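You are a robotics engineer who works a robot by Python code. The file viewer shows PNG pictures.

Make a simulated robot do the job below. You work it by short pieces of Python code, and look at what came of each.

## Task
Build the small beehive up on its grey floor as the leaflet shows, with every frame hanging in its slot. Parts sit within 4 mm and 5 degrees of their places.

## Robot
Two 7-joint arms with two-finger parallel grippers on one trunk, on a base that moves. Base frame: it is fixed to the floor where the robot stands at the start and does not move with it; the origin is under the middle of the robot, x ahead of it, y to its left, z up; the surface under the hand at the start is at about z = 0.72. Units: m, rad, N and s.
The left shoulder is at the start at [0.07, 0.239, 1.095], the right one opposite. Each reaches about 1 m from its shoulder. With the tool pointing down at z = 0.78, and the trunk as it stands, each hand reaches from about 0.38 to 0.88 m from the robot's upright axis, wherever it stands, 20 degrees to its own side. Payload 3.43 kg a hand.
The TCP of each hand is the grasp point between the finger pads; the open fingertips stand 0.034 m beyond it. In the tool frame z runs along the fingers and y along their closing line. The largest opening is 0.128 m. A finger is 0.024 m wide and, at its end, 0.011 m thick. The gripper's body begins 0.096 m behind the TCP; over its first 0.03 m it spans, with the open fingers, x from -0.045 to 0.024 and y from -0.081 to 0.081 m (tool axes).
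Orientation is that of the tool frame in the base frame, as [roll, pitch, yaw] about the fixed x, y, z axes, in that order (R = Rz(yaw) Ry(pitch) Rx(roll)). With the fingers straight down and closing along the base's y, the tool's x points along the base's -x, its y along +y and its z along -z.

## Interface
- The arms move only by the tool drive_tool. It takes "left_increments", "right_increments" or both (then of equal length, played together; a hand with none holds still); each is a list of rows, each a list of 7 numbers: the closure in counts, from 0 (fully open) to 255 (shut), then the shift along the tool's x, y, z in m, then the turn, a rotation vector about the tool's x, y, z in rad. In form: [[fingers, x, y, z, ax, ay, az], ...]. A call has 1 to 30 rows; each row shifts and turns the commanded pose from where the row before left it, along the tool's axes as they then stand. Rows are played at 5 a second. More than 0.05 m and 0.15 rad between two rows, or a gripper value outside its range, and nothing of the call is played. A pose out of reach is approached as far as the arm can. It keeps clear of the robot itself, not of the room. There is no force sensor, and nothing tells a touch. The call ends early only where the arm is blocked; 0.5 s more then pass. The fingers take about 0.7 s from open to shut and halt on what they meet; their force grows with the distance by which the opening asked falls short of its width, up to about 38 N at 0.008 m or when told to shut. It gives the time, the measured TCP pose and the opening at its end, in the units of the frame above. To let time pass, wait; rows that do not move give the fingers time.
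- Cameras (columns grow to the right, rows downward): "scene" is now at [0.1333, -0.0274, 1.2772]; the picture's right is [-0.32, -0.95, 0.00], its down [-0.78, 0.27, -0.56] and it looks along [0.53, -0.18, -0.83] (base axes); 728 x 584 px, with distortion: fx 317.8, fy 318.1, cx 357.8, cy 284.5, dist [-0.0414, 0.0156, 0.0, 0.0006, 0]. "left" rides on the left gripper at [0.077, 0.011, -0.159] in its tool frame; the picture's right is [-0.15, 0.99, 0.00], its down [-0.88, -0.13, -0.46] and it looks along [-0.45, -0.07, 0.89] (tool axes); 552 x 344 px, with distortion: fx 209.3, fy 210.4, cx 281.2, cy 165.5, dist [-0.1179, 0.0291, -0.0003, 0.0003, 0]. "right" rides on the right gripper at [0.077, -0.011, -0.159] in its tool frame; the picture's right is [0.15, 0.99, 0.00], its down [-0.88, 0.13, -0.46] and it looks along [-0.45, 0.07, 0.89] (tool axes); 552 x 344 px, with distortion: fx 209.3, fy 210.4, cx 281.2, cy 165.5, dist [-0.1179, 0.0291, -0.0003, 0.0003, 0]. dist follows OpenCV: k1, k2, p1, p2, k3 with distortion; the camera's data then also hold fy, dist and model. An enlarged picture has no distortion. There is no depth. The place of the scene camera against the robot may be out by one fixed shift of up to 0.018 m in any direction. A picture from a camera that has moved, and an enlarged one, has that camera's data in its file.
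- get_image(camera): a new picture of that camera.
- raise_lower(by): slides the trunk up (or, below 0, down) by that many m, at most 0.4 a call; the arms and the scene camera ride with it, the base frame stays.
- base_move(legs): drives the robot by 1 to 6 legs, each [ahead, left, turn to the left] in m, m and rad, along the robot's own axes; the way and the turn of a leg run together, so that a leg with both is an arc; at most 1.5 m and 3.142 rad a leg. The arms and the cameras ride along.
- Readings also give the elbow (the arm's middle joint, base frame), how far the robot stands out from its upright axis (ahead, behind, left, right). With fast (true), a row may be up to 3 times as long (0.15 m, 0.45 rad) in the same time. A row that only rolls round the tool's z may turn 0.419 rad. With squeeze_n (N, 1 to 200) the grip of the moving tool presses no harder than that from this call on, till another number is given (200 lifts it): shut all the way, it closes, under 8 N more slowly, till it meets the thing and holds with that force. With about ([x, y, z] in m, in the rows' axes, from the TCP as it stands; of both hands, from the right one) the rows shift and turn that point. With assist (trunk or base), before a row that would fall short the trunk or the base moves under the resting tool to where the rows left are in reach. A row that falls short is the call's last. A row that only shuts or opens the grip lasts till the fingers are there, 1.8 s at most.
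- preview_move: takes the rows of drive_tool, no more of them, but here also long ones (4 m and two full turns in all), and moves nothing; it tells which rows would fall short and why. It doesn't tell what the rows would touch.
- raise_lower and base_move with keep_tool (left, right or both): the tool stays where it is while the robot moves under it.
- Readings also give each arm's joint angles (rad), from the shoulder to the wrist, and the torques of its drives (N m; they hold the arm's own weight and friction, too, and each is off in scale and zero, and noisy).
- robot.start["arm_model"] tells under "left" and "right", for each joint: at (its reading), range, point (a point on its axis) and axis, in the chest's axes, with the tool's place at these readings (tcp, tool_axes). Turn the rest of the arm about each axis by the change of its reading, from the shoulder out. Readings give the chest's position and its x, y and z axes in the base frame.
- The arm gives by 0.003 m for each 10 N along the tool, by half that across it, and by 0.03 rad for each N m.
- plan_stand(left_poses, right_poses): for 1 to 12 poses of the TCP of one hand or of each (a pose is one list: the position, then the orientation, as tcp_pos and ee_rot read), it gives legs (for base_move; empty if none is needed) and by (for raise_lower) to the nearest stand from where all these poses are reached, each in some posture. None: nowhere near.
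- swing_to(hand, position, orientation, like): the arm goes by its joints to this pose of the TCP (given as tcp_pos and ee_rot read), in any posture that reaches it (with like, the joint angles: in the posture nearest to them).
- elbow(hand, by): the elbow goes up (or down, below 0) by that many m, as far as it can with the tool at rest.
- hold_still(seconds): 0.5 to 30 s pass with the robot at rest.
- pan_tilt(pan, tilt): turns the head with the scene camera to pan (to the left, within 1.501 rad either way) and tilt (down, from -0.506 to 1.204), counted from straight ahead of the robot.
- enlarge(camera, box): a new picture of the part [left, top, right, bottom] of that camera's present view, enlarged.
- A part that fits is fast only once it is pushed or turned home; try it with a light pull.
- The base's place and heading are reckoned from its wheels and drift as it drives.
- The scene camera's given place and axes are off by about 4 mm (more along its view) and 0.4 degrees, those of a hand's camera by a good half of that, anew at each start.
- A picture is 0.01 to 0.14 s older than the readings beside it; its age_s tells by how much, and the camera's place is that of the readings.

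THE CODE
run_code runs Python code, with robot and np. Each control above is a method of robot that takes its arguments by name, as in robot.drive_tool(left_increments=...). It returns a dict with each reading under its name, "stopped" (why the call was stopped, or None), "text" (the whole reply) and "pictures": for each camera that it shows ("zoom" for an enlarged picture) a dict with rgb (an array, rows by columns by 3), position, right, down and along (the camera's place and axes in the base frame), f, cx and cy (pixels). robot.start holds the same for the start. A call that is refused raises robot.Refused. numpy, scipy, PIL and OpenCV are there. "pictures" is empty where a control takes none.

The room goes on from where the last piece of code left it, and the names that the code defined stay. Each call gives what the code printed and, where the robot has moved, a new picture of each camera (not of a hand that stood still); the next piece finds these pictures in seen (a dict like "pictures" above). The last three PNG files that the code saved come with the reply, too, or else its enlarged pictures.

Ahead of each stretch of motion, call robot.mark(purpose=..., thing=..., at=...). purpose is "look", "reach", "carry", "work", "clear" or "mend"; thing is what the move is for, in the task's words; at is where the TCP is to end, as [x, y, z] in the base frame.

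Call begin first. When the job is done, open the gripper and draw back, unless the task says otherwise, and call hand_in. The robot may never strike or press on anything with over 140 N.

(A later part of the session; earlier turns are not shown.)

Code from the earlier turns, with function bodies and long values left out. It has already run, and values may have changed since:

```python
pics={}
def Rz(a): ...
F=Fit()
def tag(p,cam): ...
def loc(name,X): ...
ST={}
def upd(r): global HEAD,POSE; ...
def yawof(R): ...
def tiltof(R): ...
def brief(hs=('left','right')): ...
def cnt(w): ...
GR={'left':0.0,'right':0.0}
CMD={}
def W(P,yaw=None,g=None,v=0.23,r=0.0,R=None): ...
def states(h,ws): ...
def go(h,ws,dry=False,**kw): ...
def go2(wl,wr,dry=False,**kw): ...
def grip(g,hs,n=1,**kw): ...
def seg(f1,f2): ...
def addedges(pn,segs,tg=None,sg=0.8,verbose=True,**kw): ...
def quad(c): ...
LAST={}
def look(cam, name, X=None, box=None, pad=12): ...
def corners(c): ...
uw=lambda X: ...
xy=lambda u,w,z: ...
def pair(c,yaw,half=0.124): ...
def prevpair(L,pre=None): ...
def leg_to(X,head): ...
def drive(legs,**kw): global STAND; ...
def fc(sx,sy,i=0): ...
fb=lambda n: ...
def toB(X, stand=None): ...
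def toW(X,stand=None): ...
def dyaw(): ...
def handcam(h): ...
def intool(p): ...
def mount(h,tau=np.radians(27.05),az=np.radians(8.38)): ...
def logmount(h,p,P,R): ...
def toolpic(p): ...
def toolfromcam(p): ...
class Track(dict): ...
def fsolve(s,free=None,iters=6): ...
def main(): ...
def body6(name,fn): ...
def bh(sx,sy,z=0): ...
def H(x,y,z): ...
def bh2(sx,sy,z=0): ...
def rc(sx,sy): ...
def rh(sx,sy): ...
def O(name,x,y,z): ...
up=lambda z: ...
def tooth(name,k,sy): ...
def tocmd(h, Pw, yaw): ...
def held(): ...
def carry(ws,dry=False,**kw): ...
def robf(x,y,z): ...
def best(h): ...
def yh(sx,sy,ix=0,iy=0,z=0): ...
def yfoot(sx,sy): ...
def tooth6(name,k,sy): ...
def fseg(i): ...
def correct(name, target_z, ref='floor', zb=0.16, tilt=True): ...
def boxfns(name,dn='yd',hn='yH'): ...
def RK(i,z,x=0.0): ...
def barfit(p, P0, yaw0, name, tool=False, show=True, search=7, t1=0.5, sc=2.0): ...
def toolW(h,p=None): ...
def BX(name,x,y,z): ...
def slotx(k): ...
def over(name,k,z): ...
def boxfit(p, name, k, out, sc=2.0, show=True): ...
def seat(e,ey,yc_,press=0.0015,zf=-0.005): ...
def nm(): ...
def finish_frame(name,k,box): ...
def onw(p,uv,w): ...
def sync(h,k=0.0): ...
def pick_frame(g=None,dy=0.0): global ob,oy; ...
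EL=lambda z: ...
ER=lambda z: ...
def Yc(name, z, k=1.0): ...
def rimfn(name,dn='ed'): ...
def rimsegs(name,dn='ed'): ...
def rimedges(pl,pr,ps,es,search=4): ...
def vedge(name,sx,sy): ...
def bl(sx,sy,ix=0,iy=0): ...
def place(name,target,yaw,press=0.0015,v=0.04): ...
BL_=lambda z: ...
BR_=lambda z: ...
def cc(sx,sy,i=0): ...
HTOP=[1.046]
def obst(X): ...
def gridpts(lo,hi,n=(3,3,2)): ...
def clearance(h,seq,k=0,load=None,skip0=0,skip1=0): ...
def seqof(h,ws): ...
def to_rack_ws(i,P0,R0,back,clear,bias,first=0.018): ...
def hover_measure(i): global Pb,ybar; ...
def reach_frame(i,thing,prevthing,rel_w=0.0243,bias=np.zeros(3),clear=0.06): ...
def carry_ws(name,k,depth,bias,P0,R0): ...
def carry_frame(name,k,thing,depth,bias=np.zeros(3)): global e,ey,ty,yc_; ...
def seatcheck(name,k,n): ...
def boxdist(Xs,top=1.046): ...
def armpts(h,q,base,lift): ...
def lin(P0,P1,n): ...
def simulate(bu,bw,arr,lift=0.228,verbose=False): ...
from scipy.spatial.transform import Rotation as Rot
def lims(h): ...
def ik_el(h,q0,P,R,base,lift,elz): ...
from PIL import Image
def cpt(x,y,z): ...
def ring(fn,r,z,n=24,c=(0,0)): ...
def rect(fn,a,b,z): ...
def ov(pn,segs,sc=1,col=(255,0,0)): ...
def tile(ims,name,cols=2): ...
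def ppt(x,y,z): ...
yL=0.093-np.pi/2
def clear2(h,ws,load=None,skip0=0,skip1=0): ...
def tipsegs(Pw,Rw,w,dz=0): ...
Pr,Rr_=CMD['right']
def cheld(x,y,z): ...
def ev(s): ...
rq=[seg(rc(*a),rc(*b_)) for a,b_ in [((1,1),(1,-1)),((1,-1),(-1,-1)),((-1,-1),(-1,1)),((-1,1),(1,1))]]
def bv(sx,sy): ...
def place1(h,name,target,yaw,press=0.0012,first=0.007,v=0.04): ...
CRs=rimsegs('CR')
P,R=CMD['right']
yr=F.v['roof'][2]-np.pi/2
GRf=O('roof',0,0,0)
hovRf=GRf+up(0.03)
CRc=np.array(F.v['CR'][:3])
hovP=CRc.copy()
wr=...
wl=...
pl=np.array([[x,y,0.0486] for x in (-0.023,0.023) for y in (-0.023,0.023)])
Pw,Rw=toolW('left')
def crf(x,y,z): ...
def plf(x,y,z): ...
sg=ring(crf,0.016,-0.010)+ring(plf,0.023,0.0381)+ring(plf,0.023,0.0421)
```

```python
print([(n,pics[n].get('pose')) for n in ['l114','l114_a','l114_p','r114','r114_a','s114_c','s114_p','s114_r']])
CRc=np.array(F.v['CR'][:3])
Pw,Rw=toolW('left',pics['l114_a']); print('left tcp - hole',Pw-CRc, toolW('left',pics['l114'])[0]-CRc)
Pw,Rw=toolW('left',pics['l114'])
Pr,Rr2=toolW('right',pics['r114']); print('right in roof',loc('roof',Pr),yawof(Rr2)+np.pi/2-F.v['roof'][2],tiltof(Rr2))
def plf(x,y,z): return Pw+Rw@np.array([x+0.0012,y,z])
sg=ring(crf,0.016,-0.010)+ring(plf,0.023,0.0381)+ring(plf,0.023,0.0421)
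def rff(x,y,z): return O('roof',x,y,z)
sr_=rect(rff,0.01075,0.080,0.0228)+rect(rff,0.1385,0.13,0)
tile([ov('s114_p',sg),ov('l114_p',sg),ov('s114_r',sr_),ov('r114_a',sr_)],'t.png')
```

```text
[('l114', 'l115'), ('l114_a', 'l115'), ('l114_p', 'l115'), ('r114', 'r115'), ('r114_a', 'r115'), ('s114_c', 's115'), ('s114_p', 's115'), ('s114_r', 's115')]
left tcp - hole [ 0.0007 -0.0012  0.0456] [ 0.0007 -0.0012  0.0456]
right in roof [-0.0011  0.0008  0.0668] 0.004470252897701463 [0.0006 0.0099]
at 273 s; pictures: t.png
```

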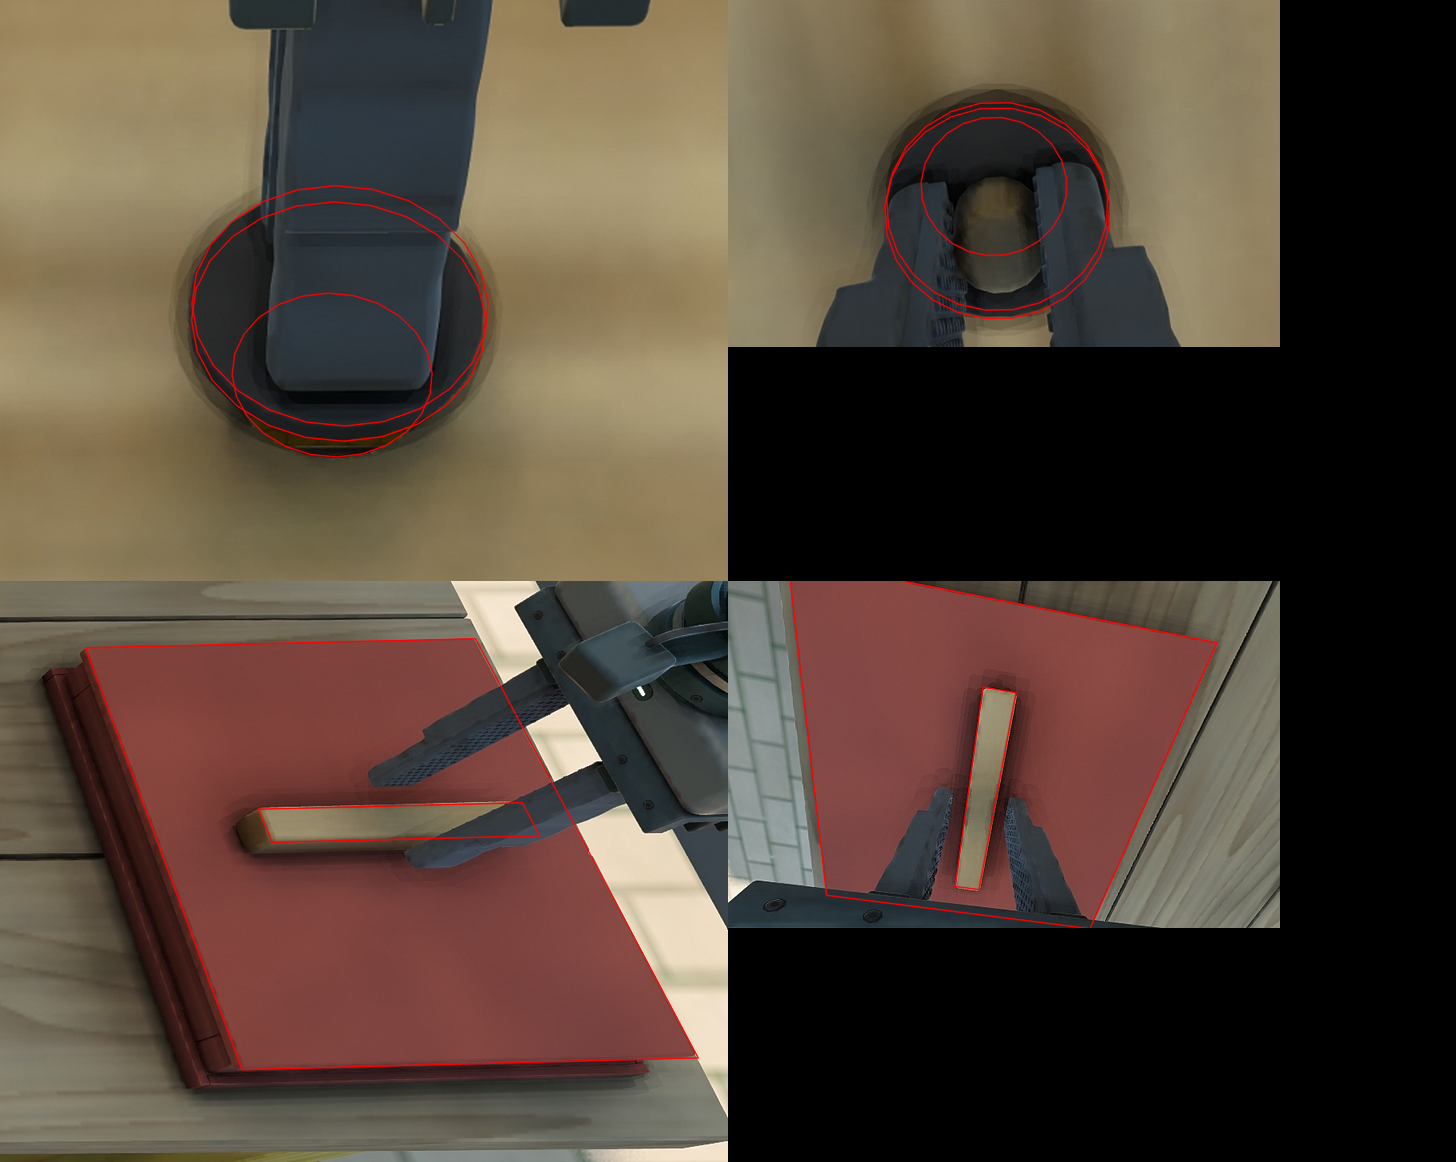

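```python
Pl,Rl_=CMD['left']; Pr0,Rr0=CMD['right']
tl=Pl+np.array([-0.0003,0,-0.015])
dR=Rz(-0.004)@Rot.from_rotvec([0,-0.007,0]).as_matrix()
tr=Pr0+Rz(F.v['roof'][2]-dyaw())@np.array([0.0011,-0.0008,-0.029])
T0=np.array(ST['left_joint torques'])
robot.mark(purpose='carry',thing='plug',at=tl.tolist())
go2([W(tl,R=Rl_,v=0.025)],[W(tr,R=dR@Rr0,v=0.06)])
for h in ('left','right'): LAST[h]=tag(robot.get_image(camera=h)['pictures'][h],h)
brief(); print('dT',np.round(np.array(ST['left_joint torques'])-T0,2))
look('scene','s116_p',box=[355,200,410,255]); look('left','l116_p',box=[245,100,320,170]); look('right','r116_a',box=[140,0,450,230])
Pw,Rw=toolW('left'); print('left tcp - hole',Pw-CRc)
Pr,Rr2=toolW('right'); print('right in roof',loc('roof',Pr),yawof(Rr2)+np.pi/2-F.v['roof'][2],tiltof(Rr2))
sg=ring(crf,0.023,-0.010)+ring(crf,0.023,-0.006)
tile([ov('s116_p',sg),ov('l116_p',sg),ov('r116_a',sr_)],'t.png')
```

```text
left 7 rows; err [ 0.7891 -0.8307 -0.5   ] mm [-0.0007 -0.0047 -0.0006] w 0.0163 t 275.2
  right 7 rows; err [-0.594   2.0405 -1.8   ] mm [0.0061 0.007  0.0005] w 0.0401 t 275.2
t 275.2 stopped None base [-0.0427, -0.2814, 0.083] chest [-0.0404, -0.2846, 1.3222]
  left [ 0.4039 -0.2826  1.0921] yaw -1.4956 tilt [-0.0007 -0.0047] w 0.0163 q [1.574, 0.222, -1.552, 2.042, 1.578, -1.587, 0.251] el [0.4304, 0.0565, 1.3266]
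  right [ 0.4292 -0.9339  0.7997] yaw -1.4776 tilt [ 0.006 -0.   ] w 0.0401 q [1.215, 1.367, -1.984, 1.382, -1.485, 0.806, -1.592] el [0.1801, -0.9208, 1.2703]
dT [-1.7  -0.54 -2.31 -0.77 -0.27  0.26 -0.02]
left tcp - hole [ 0.0017 -0.0017  0.0322]
right in roof [ 0.0006 -0.0006  0.0377] -0.002871194957594095 [ 0.0037 -0.0003]
at 275 s; pictures: scene, right, left, t.png
```

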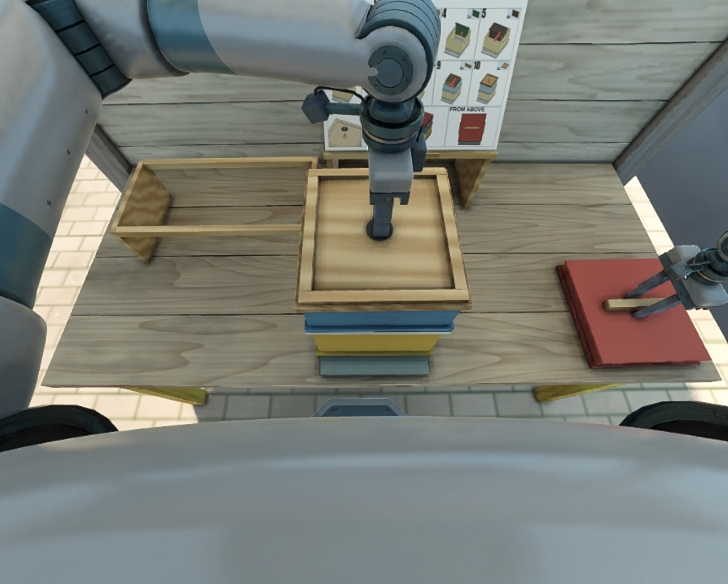

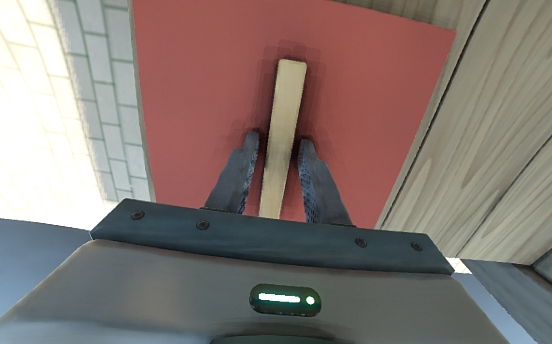

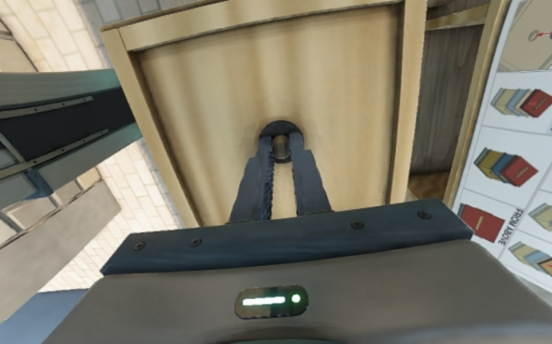

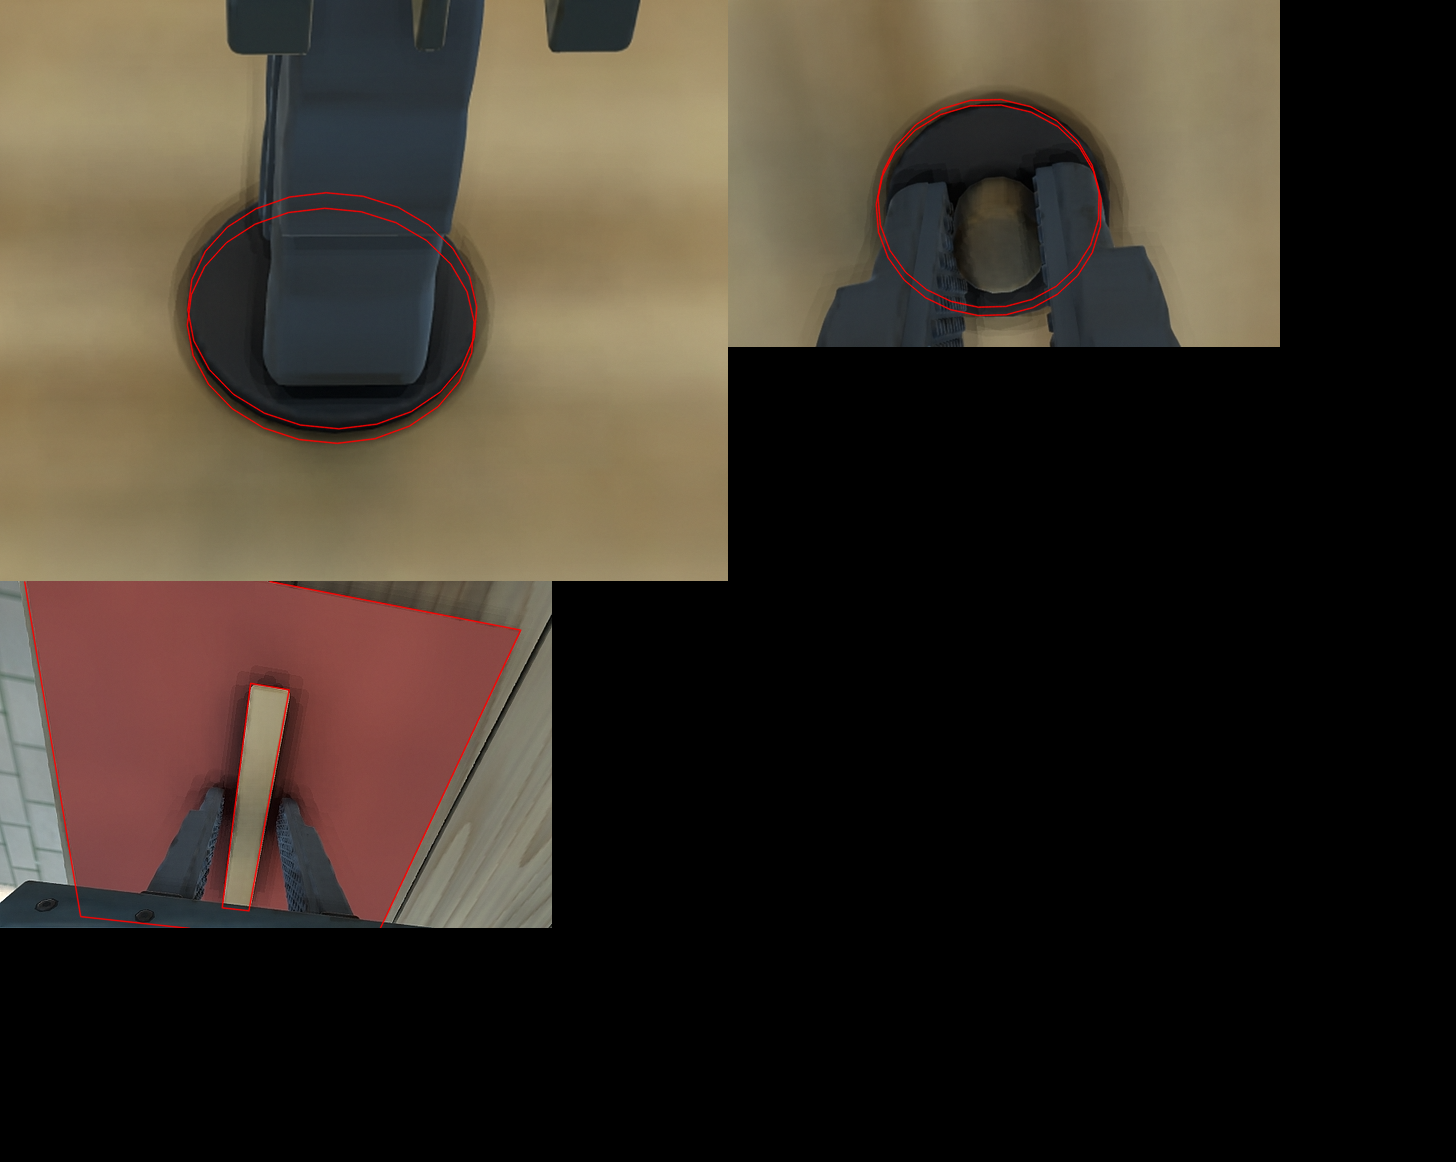

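```python
print(GR)
Pl,Rl_=CMD['left']
robot.mark(purpose='clear',thing='plug',at=(Pl+up(0.06)).tolist())
r=robot.drive_tool(left_increments=[[int(cnt(0.032)),0,0,0,0,0,0]],right_increments=[[255,0,0,0,0,0,0]]); upd(r)
GR['left']=int(cnt(0.032)); GR['right']=255
brief()
for h in ('left','right'): LAST[h]=tag(robot.get_image(camera=h)['pictures'][h],h)
Pg,Rg=toolW('right'); print('right in roof',loc('roof',Pg),yawof(Rg)+np.pi/2-F.v['roof'][2],tiltof(Rg))
sync('left',0.0)
Pl,Rl_=CMD['left']; Pr0,Rr0=CMD['right']
go2([W(Pl+up(0.06),R=Rl_,v=0.1)],[W(Pr0+up(0.035),R=Rr0,v=0.06)])
for h in ('left','right'): LAST[h]=tag(robot.get_image(camera=h)['pictures'][h],h)
brief()
look('scene','s117_p',box=[355,200,410,255]); look('left','l117_p',box=[245,85,320,155]); look('right','r117_a',box=[110,0,480,230]); look('scene','s117_r',box=[545,235,728,385])
Pr,Rr2=toolW('right')
def rhf(x,y,z): return Pr+Rr2@Rg.T@(O('roof',x,y,z)-Pg)
sr_=rect(rhf,0.01075,0.080,0.0228)+rect(rhf,0.1385,0.13,0)
sg=ring(crf,0.023,-0.010)+ring(crf,0.023,-0.006)+ring(crf,0.009,0.012)
tile([ov('s117_p',sg),ov('s117_r',sr_),ov('l117_p',sg),ov('r117_a',sr_)],'t.png')
```

```text
{'left': 255.0, 'right': 175.0}
t 275.9 stopped None base [-0.0427, -0.2814, 0.083] chest [-0.0398, -0.2847, 1.322]
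  left [ 0.4045 -0.2832  1.0913] yaw -1.4956 tilt [-0.0007 -0.0037] w 0.0325 q [1.573, 0.222, -1.553, 2.042, 1.574, -1.585, 0.251] el [0.4255, 0.0567, 1.3232]
  right [ 0.429  -0.9338  0.8   ] yaw -1.4776 tilt [ 0.006 -0.   ] w 0.0219 q [1.216, 1.37, -1.984, 1.386, -1.487, 0.808, -1.59] el [0.181, -0.918, 1.2713]
right in roof [ 0.0005 -0.0005  0.038 ] -0.0024214493856451053 [0.004 0.   ]
  left 4 rows; err [ 0.2505 -1.4304 -1.347 ] mm [-0.0007 -0.0037 -0.0023] w 0.0325 t 277.2
  right 4 rows; err [-0.694   2.5405 -1.9   ] mm [0.0059 0.0081 0.0005] w 0.0219 t 277.2
t 277.2 stopped None base [-0.0427, -0.2815, 0.083] chest [-0.0397, -0.2853, 1.3216]
  left [ 0.4056 -0.284   1.15  ] yaw -1.4956 tilt [-0.0007 -0.0037] w 0.0325 q [1.656, 0.218, -1.471, 2.028, 1.691, -1.637, 0.246] el [0.4245, 0.0565, 1.359]
  right [ 0.4291 -0.9334  0.8346] yaw -1.4776 tilt [0.0059 0.0011] w 0.0219 q [1.272, 1.426, -1.946, 1.456, -1.531, 0.897, -1.566] el [0.1563, -0.9254, 1.2815]
at 277 s; pictures: scene, right, left, t.png
```

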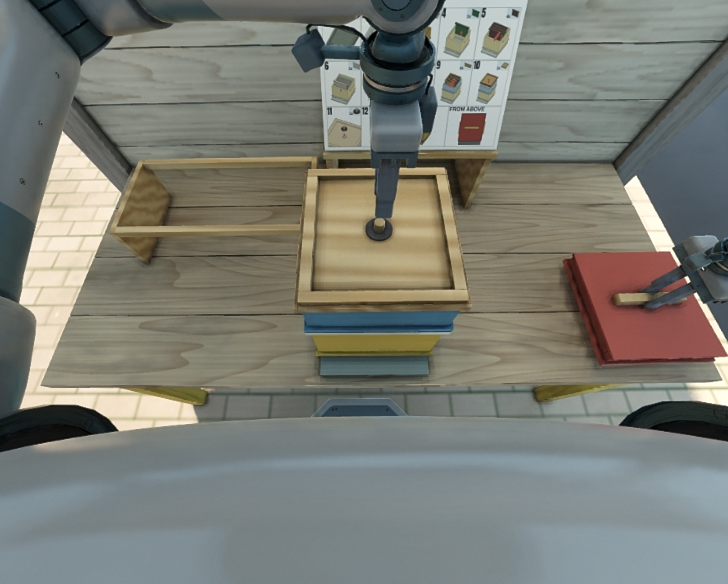

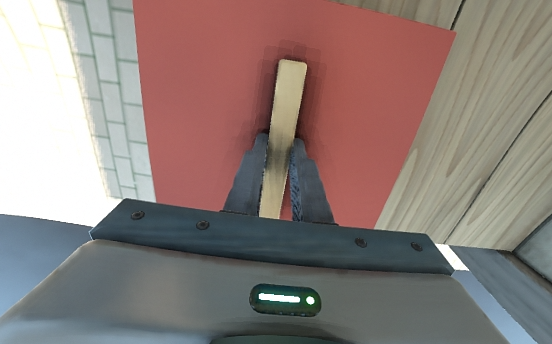

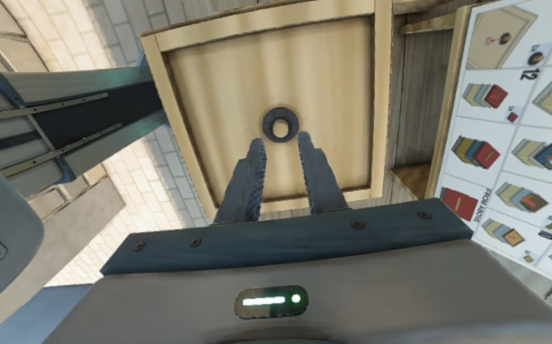

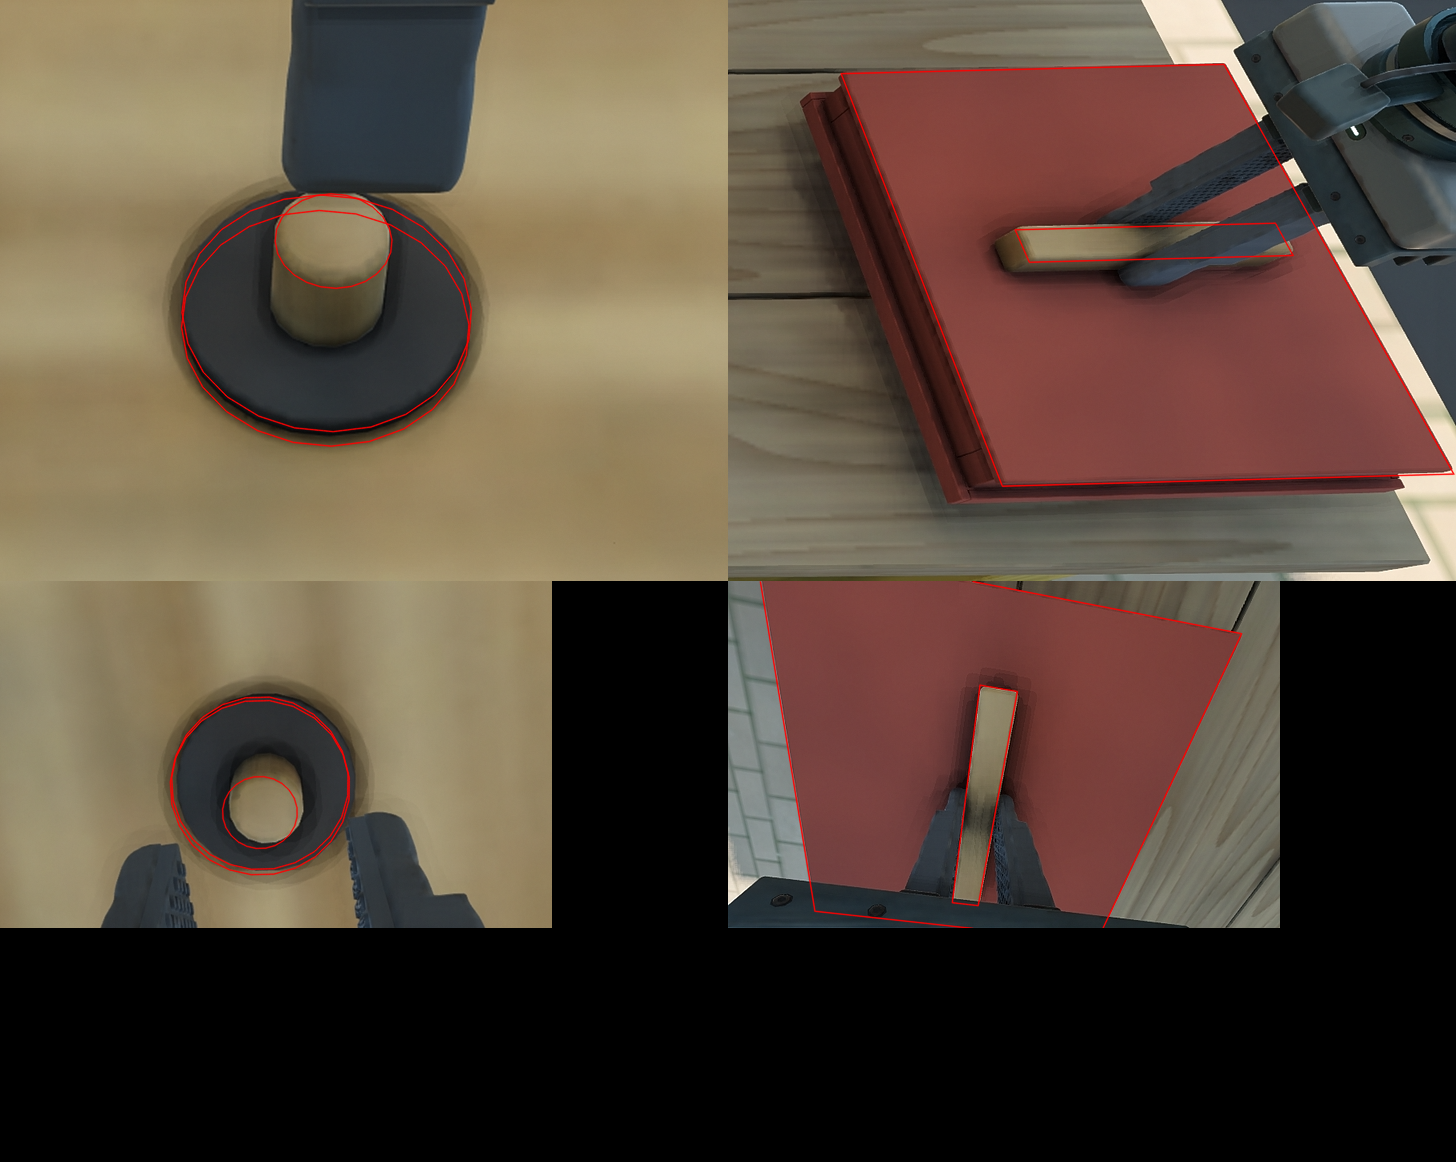

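```python
sync('right',0.0); sync('left',0.0)
HTOP[0]=1.0735
Pr0,Rr0=CMD['right']
hov=np.array([0.3976+0.0005,-0.2792-0.0005,1.152])
Rt=Rz(0.098-F.v['roof'][2])@Rr0
wr=[W(toB(xy(0.365,-0.72,1.182)),R=Rt,r=0.10,v=0.22),W(toB(hov+up(0.03)),R=Rt,r=0.02,v=0.2),W(toB(hov),R=Rt,v=0.08)]
wl=[W(toB(xy(0.375,-0.06,1.15)),yL-dyaw(),g=cnt(0.08),r=0.05,v=0.2),W(toB(xy(0.365,0.03,1.12)),yL-dyaw(),g=0,r=0.02,v=0.2),W(toB(xy(0.36,0.05,1.10)),yL-dyaw(),v=0.1)]
load=np.array([[x,y,z] for x in np.linspace(-0.133,0.133,7) for y in np.linspace(-0.141,0.141,5) for z in (0.038,0.0805)])
clear2('right',wr,load=load,skip1=4); clear2('left',wl)
go2(wl,wr,dry=True);
```

```text
right 24 {'hand': 0.175, 'tips': 0.044, 'load': 0.028, 'arm': 0.26} ik err 0.0000 marg 0.22 [ 1.88  0.39 -1.73  2.15 -1.35  1.38  0.15]
left 13 {'hand': 0.173, 'tips': 0.043, 'arm': 0.258} ik err 0.0000 marg 0.20 [ 1.7   1.17 -1.69  2.31  1.61 -1.54 -0.43]
24 rows: every row is in reach
at 277 s; pictures: scene
```

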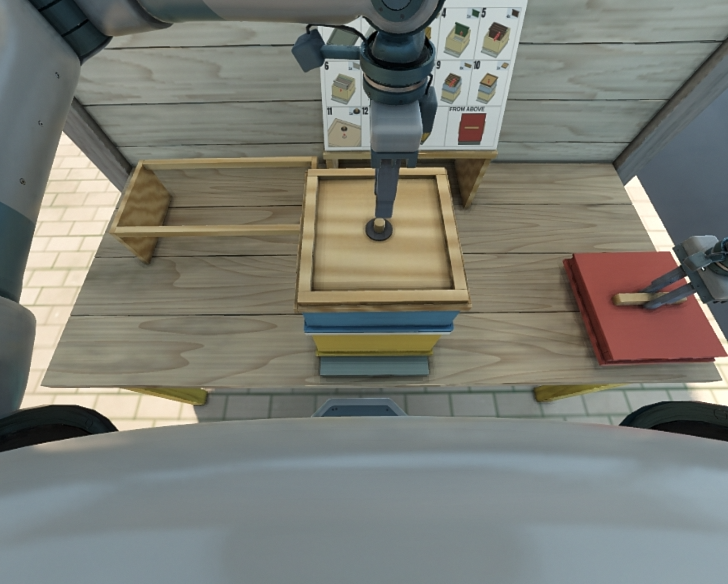

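```python
robot.mark(purpose='carry',thing='roof',at=toB(np.array([0.398,-0.2797,1.135])).tolist())
go2(wl,wr)
for h in ('left','right'): LAST[h]=tag(robot.get_image(camera=h)['pictures'][h],h)
brief()
look('scene','s118_c',box=[265,115,505,340]); look('right','r118_a',box=[110,0,480,230]); look('scene','s118_f',box=[285,285,485,385]); look('left','l118')
Pr,Rr2=toolW('right'); print(Pr)
c0=rhf(0,0,0); Rh=Rr2@Rg.T@Rz(F.v['roof'][2]); eu=Rot.from_matrix(Rh).as_euler('xyz'); print(c0,eu)
sr_=rect(rhf,0.01075,0.080,0.0228)+rect(rhf,0.1385,0.13,0)+rect(rhf,0.141,0.133,-0.0427)
tile([ov('s118_c',sr_),ov('s118_f',sr_),ov('r118_a',sr_),ov('l118',sr_)],'t.png')
```

```text
left 24 rows; err [-3.3958 -0.1127 -1.3   ] mm [-0.0005 -0.0066 -0.0007] w 0.1272 t 283.2
  right 24 rows; err [-1.3523 -1.0839 -0.1   ] mm [0.0039 0.0019 0.0033] w 0.0219 t 283.2
t 283.2 stopped None base [-0.0427, -0.2815, 0.083] chest [-0.0388, -0.2798, 1.3205]
  left [0.3619 0.0821 1.0987] yaw -1.4956 tilt [-0.0005 -0.0066] w 0.1272 q [1.522, 1.183, -1.456, 2.337, 1.597, -1.63, -0.417] el [0.1672, 0.361, 1.3164]
  right [ 0.4022 -0.2832  1.1519] yaw -1.4886 tilt [0.0039 0.0019] w 0.0219 q [1.784, 0.396, -1.606, 2.157, -1.386, 1.499, 0.176] el [0.4514, -0.6203, 1.409]
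[ 0.3983 -0.2812  1.151 ]
[ 0.3978 -0.2808  1.113 ] [-0.0012 -0.0008  0.1023]
at 283 s; pictures: scene, right, left, t.png
```

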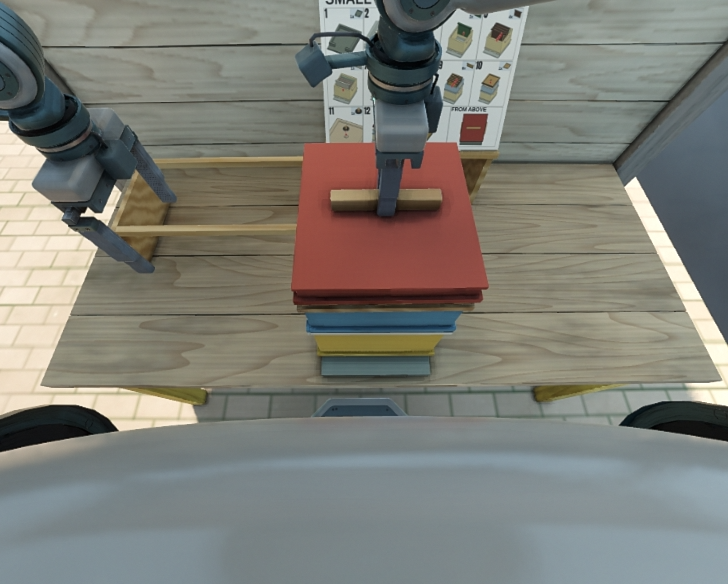

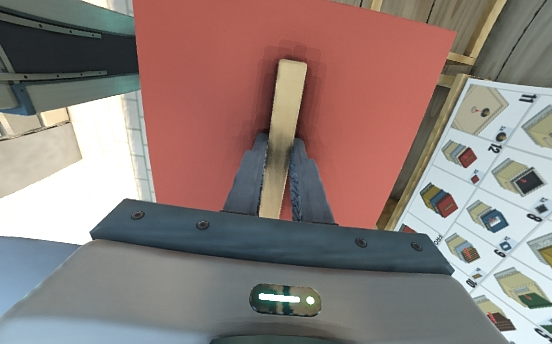

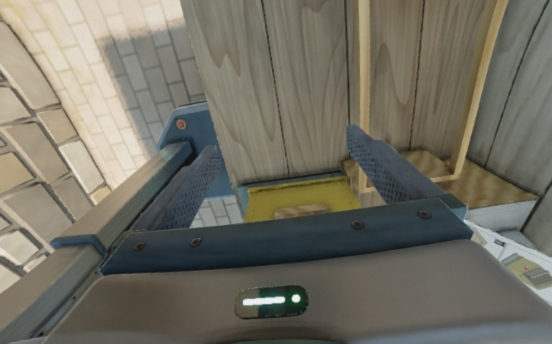

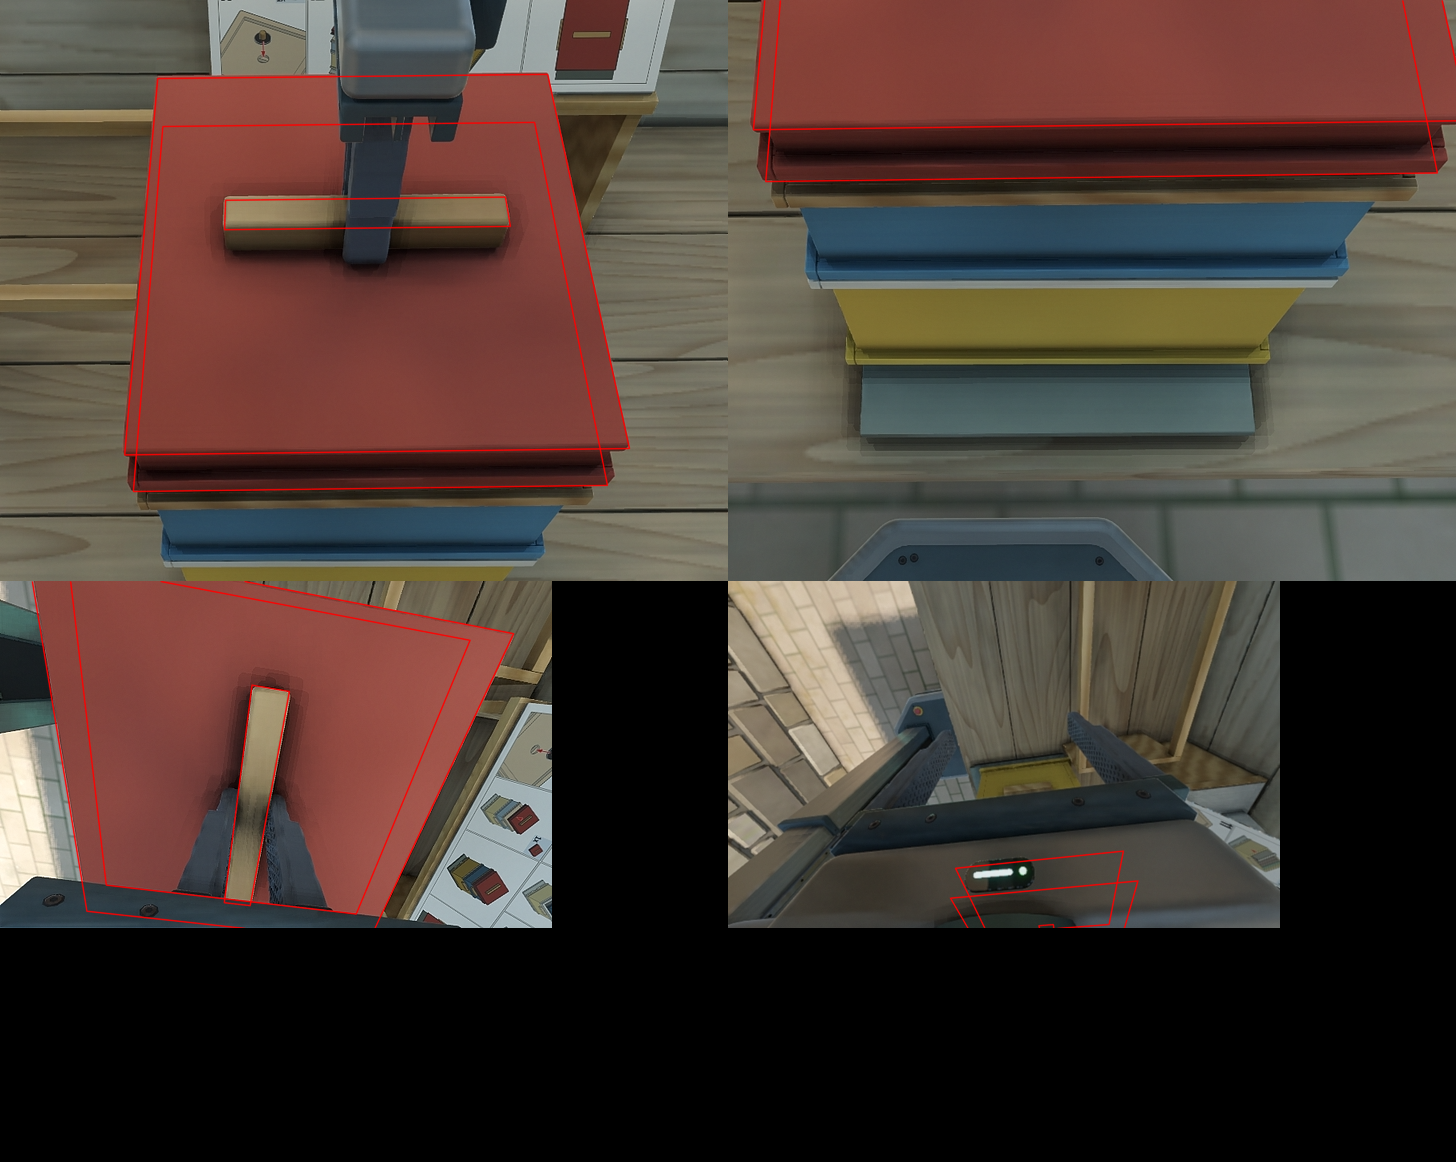

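```python
def roofsegs(name):
    def c(sx,sy): return body6(name,lambda v:np.array([sx*v['rfd'][0]/2,sy*v['rfd'][1]/2,0]))
    return [seg(c(*a),c(*b_)) for a,b_ in [((1,1),(1,-1)),((1,-1),(-1,-1)),((-1,-1),(-1,1)),((-1,1),(1,1))]]
F.add('rh6',list(c0)+list(eu)); rhs=roofsegs('rh6')
addedges('s118_c',rhs,search=4); addedges('r118_a',rhs,search=4); addedges('s118_f',[bv(-1,1),bv(-1,-1)],search=5)
F.solve(); F.show(['rh6','CR','B','rfd'])
def rh6f(x,y,z): return np.array(F.v['rh6'][:3])+Rot.from_euler('xyz',F.v['rh6'][3:]).apply([x,y,z])
CRc=np.array(F.v['CR'][:3])
look('scene','s118_k',box=[285,280,335,325]); look('scene','s118_j',box=[445,275,495,320])
sg=rect(rh6f,0.1385,0.1302,0)+rect(rh6f,0.1405,0.1325,-0.0427)+rect(crf,0.1405,0.1325,-0.0225)
tile([ov('s118_k',sg),ov('s118_j',sg)],'t.png')
```

```text
edge s118_c 0 [-2.7 -1.9];   edge s118_c 1 [-0.7 -0.1];   edge s118_c 2 [3.1 2.5];   edge s118_c 3 [-1.9 -1.6];
   edge r118_a 0 [-1.5 -0.3];   edge r118_a 1 None;   edge r118_a 2 [1.  1.1];   edge r118_a 3 [0.5 0.4];
   edge s118_f 0 [-1.8 -1.1];   edge s118_f 1 [0.2 0.2];
rh6 [ 0.3984 -0.2803  1.1134  0.      0.0001  0.1013] +- [0.0006 0.0005 0.0007 0.0031 0.0027 0.002 ]
CR [ 0.3976 -0.2793  1.0615  0.0036  0.0018  0.1022] +- [0.0005 0.0005 0.0006 0.002  0.0017 0.0013]
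B [ 0.3979 -0.2793  1.046  -0.0015 -0.0003  0.0948] +- [0.0005 0.0005 0.0007 0.0019 0.0018 0.0015]
rfd [0.2769 0.2606 0.1602 0.0215 0.0227] +- [0.0003 0.0003 0.0012 0.0011 0.0011]
at 283 s; pictures: t.png
```

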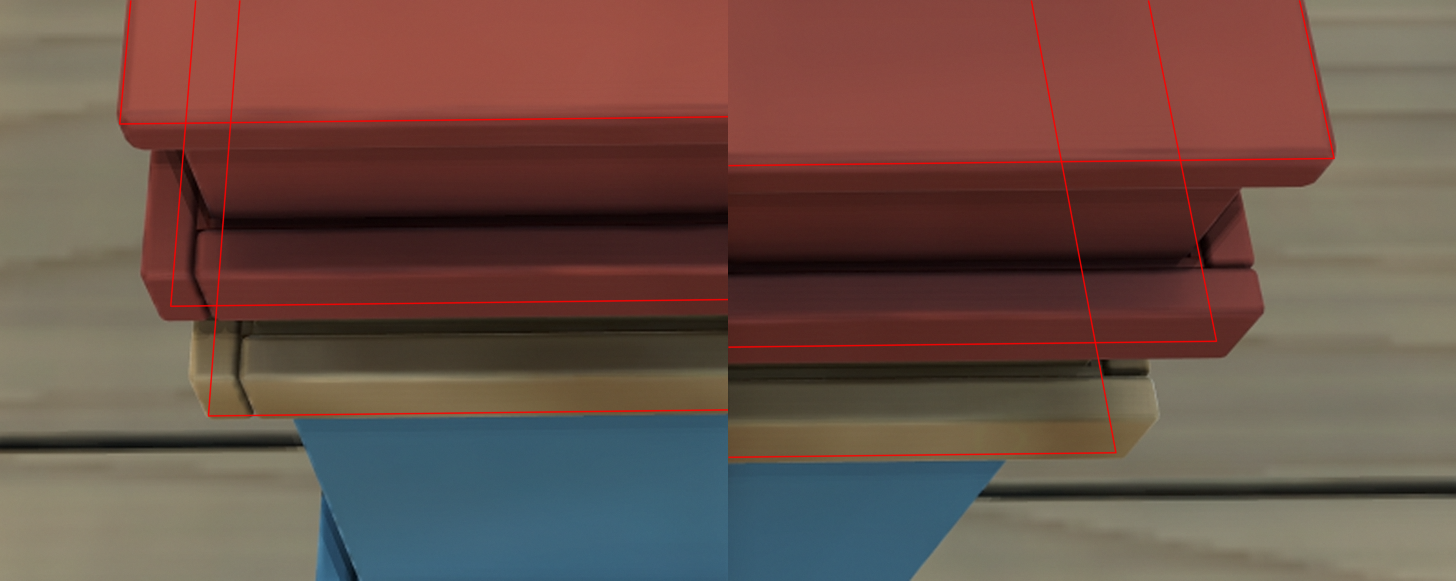

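```python
T0=np.array(ST['right_joint torques']); z0=toolW('right')[0][2]
place1('right','rh6',[0.3977,-0.2793,1.0972],0.099,press=0.002,first=0.005)
LAST['right']=tag(robot.get_image(camera='right')['pictures']['right'],'right')
brief(('right',)); print('dT',np.round(np.array(ST['right_joint torques'])-T0,2),'dz',toolW('right')[0][2]-z0)
look('scene','s119_c',box=[265,115,505,340]); look('right','r119_a',box=[110,0,480,230]); look('scene','s119_f',box=[285,285,485,385])
F.add('RF',[0.3977,-0.2793,1.0972,0,0,0.099]); RFs=roofsegs('RF')
addedges('s119_c',RFs,search=6); addedges('r119_a',RFs,search=5); addedges('s119_f',[bv(-1,1),bv(-1,-1)],search=5)
F.solve(); F.show(['RF','CR','B'])
look('scene','s119_k',box=[285,280,335,325]); look('scene','s119_j',box=[440,275,490,320])
tile([ov('s119_c',[tuple(np.array(s(F.v))) for s in RFs]),pics['s119_f']['rgb'],pics['s119_k']['rgb'],pics['s119_j']['rgb']],'t.png')
```

```text
shift [ -0.7   1.  -16.2] rot [-0.     -0.0001 -0.0023]
  right 4 rows; err [-1.3419 -0.7107  1.5069] mm [0.003  0.0007 0.0036] w 0.0219 t 284.3
t 284.3 stopped None base [-0.0427, -0.2814, 0.083] chest [-0.0388, -0.2796, 1.3205]
  right [ 0.4015 -0.2818  1.1353] yaw -1.4906 tilt [0.003  0.0006] w 0.0219 q [1.758, 0.391, -1.623, 2.162, -1.422, 1.487, 0.187] el [0.4566, -0.6175, 1.3951]
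dT [ 0.48 -1.71 -0.74  0.41  0.3   0.29  0.18] dz -0.01563093406062044
   edge s119_c 0 [-3.2 -3.4];   edge s119_c 1 [-1.2 -1.6];   edge s119_c 2 [4.2 2.5];   edge s119_c 3 [-1.1 -1.5];
   edge r119_a 0 [0.9 0.2];   edge r119_a 1 None;   edge r119_a 2 [-0.4 -1.7];   edge r119_a 3 [1.7 1.1];
   edge s119_f 0 [-1.1 -0.5];   edge s119_f 1 [0.5 0.5];
RF [ 0.398  -0.2792  1.0983 -0.0009  0.0021  0.1007] +- [0.0006 0.0005 0.0007 0.0032 0.0028 0.002 ]
CR [ 0.3975 -0.2793  1.0616  0.0036  0.0019  0.1022] +- [0.0005 0.0005 0.0006 0.002  0.0017 0.0013]
B [ 0.3978 -0.2794  1.046  -0.0016 -0.0002  0.0947] +- [0.0005 0.0005 0.0007 0.0019 0.0018 0.0015]
at 284 s; pictures: scene, right, t.png
```

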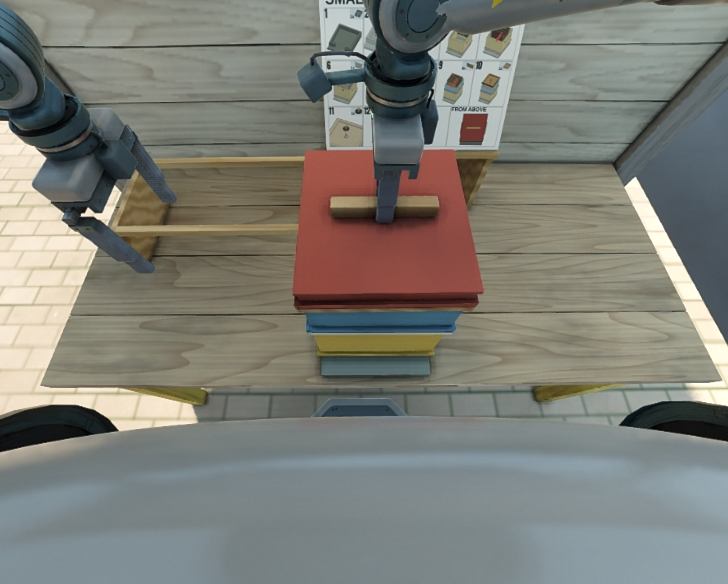

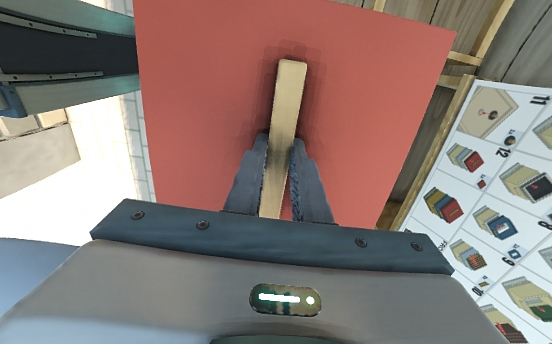

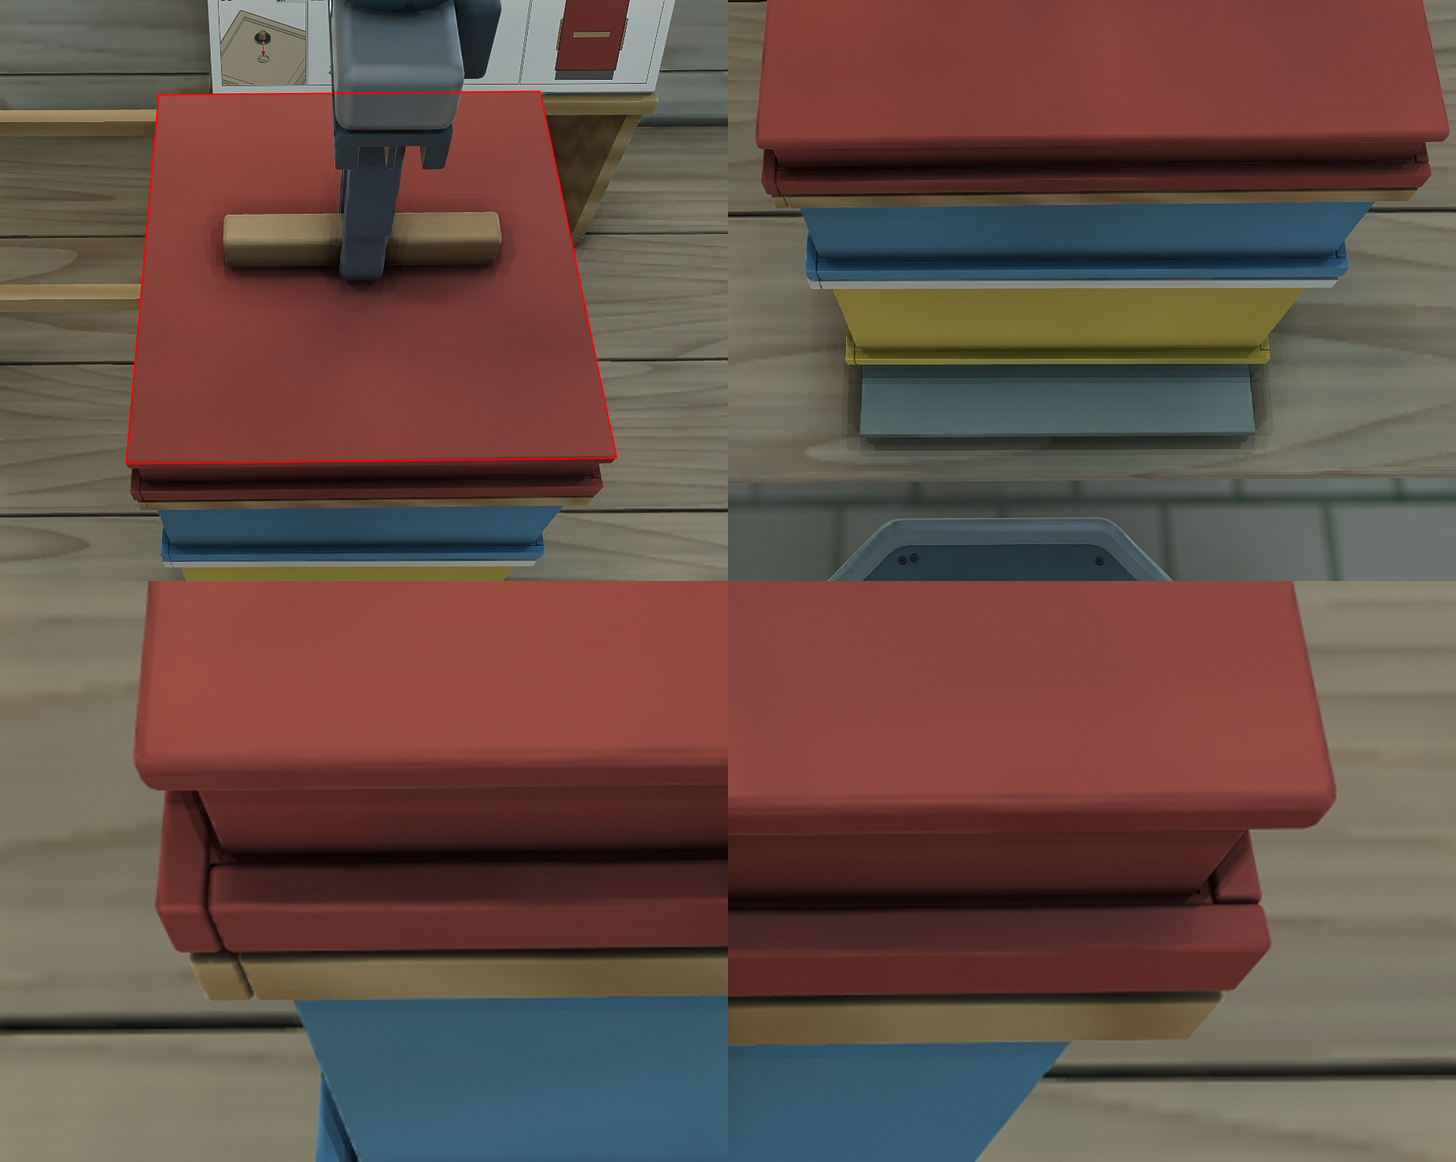

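```python
P,R=CMD['right']
end=toB(xy(0.34,-0.64,1.16))
robot.mark(purpose='clear',thing='roof',at=end.tolist())
grip(cnt(0.05),['right'])
LAST['right']=tag(robot.get_image(camera='right')['pictures']['right'],'right')
sync('right',0.0); P,R=CMD['right']
HTOP[0]=1.122
wr=[W(P+up(0.065),R=R,g=cnt(0.08),r=0.025,v=0.12),W(toB(xy(0.36,-0.52,1.195)),R=R,g=0,r=0.06,v=0.22),W(end,R=R,v=0.15)]
sq=clear2('right',wr)
go('right',wr,dry=True)
print([np.round(toW(s[0]),3).tolist() for s in sq])
```

```text
grip [0.0497] None
right 14 {'hand': 0.11, 'tips': 0.0, 'arm': 0.195} ik err 0.0000 marg 0.18 [ 1.86  1.27 -1.67  2.33 -1.38  1.64 -0.51]
13 rows: every row is in reach
[[0.398, -0.28, 1.136], [0.398, -0.28, 1.149], [0.398, -0.28, 1.173], [0.398, -0.289, 1.197], [0.4, -0.321, 1.2], [0.402, -0.364, 1.199], [0.404, -0.406, 1.197], [0.406, -0.448, 1.195], [0.406, -0.486, 1.191], [0.405, -0.519, 1.184], [0.403, -0.548, 1.176], [0.401, -0.576, 1.168], [0.4, -0.597, 1.162], [0.399, -0.605, 1.16]]
at 285 s; pictures: scene, right
```

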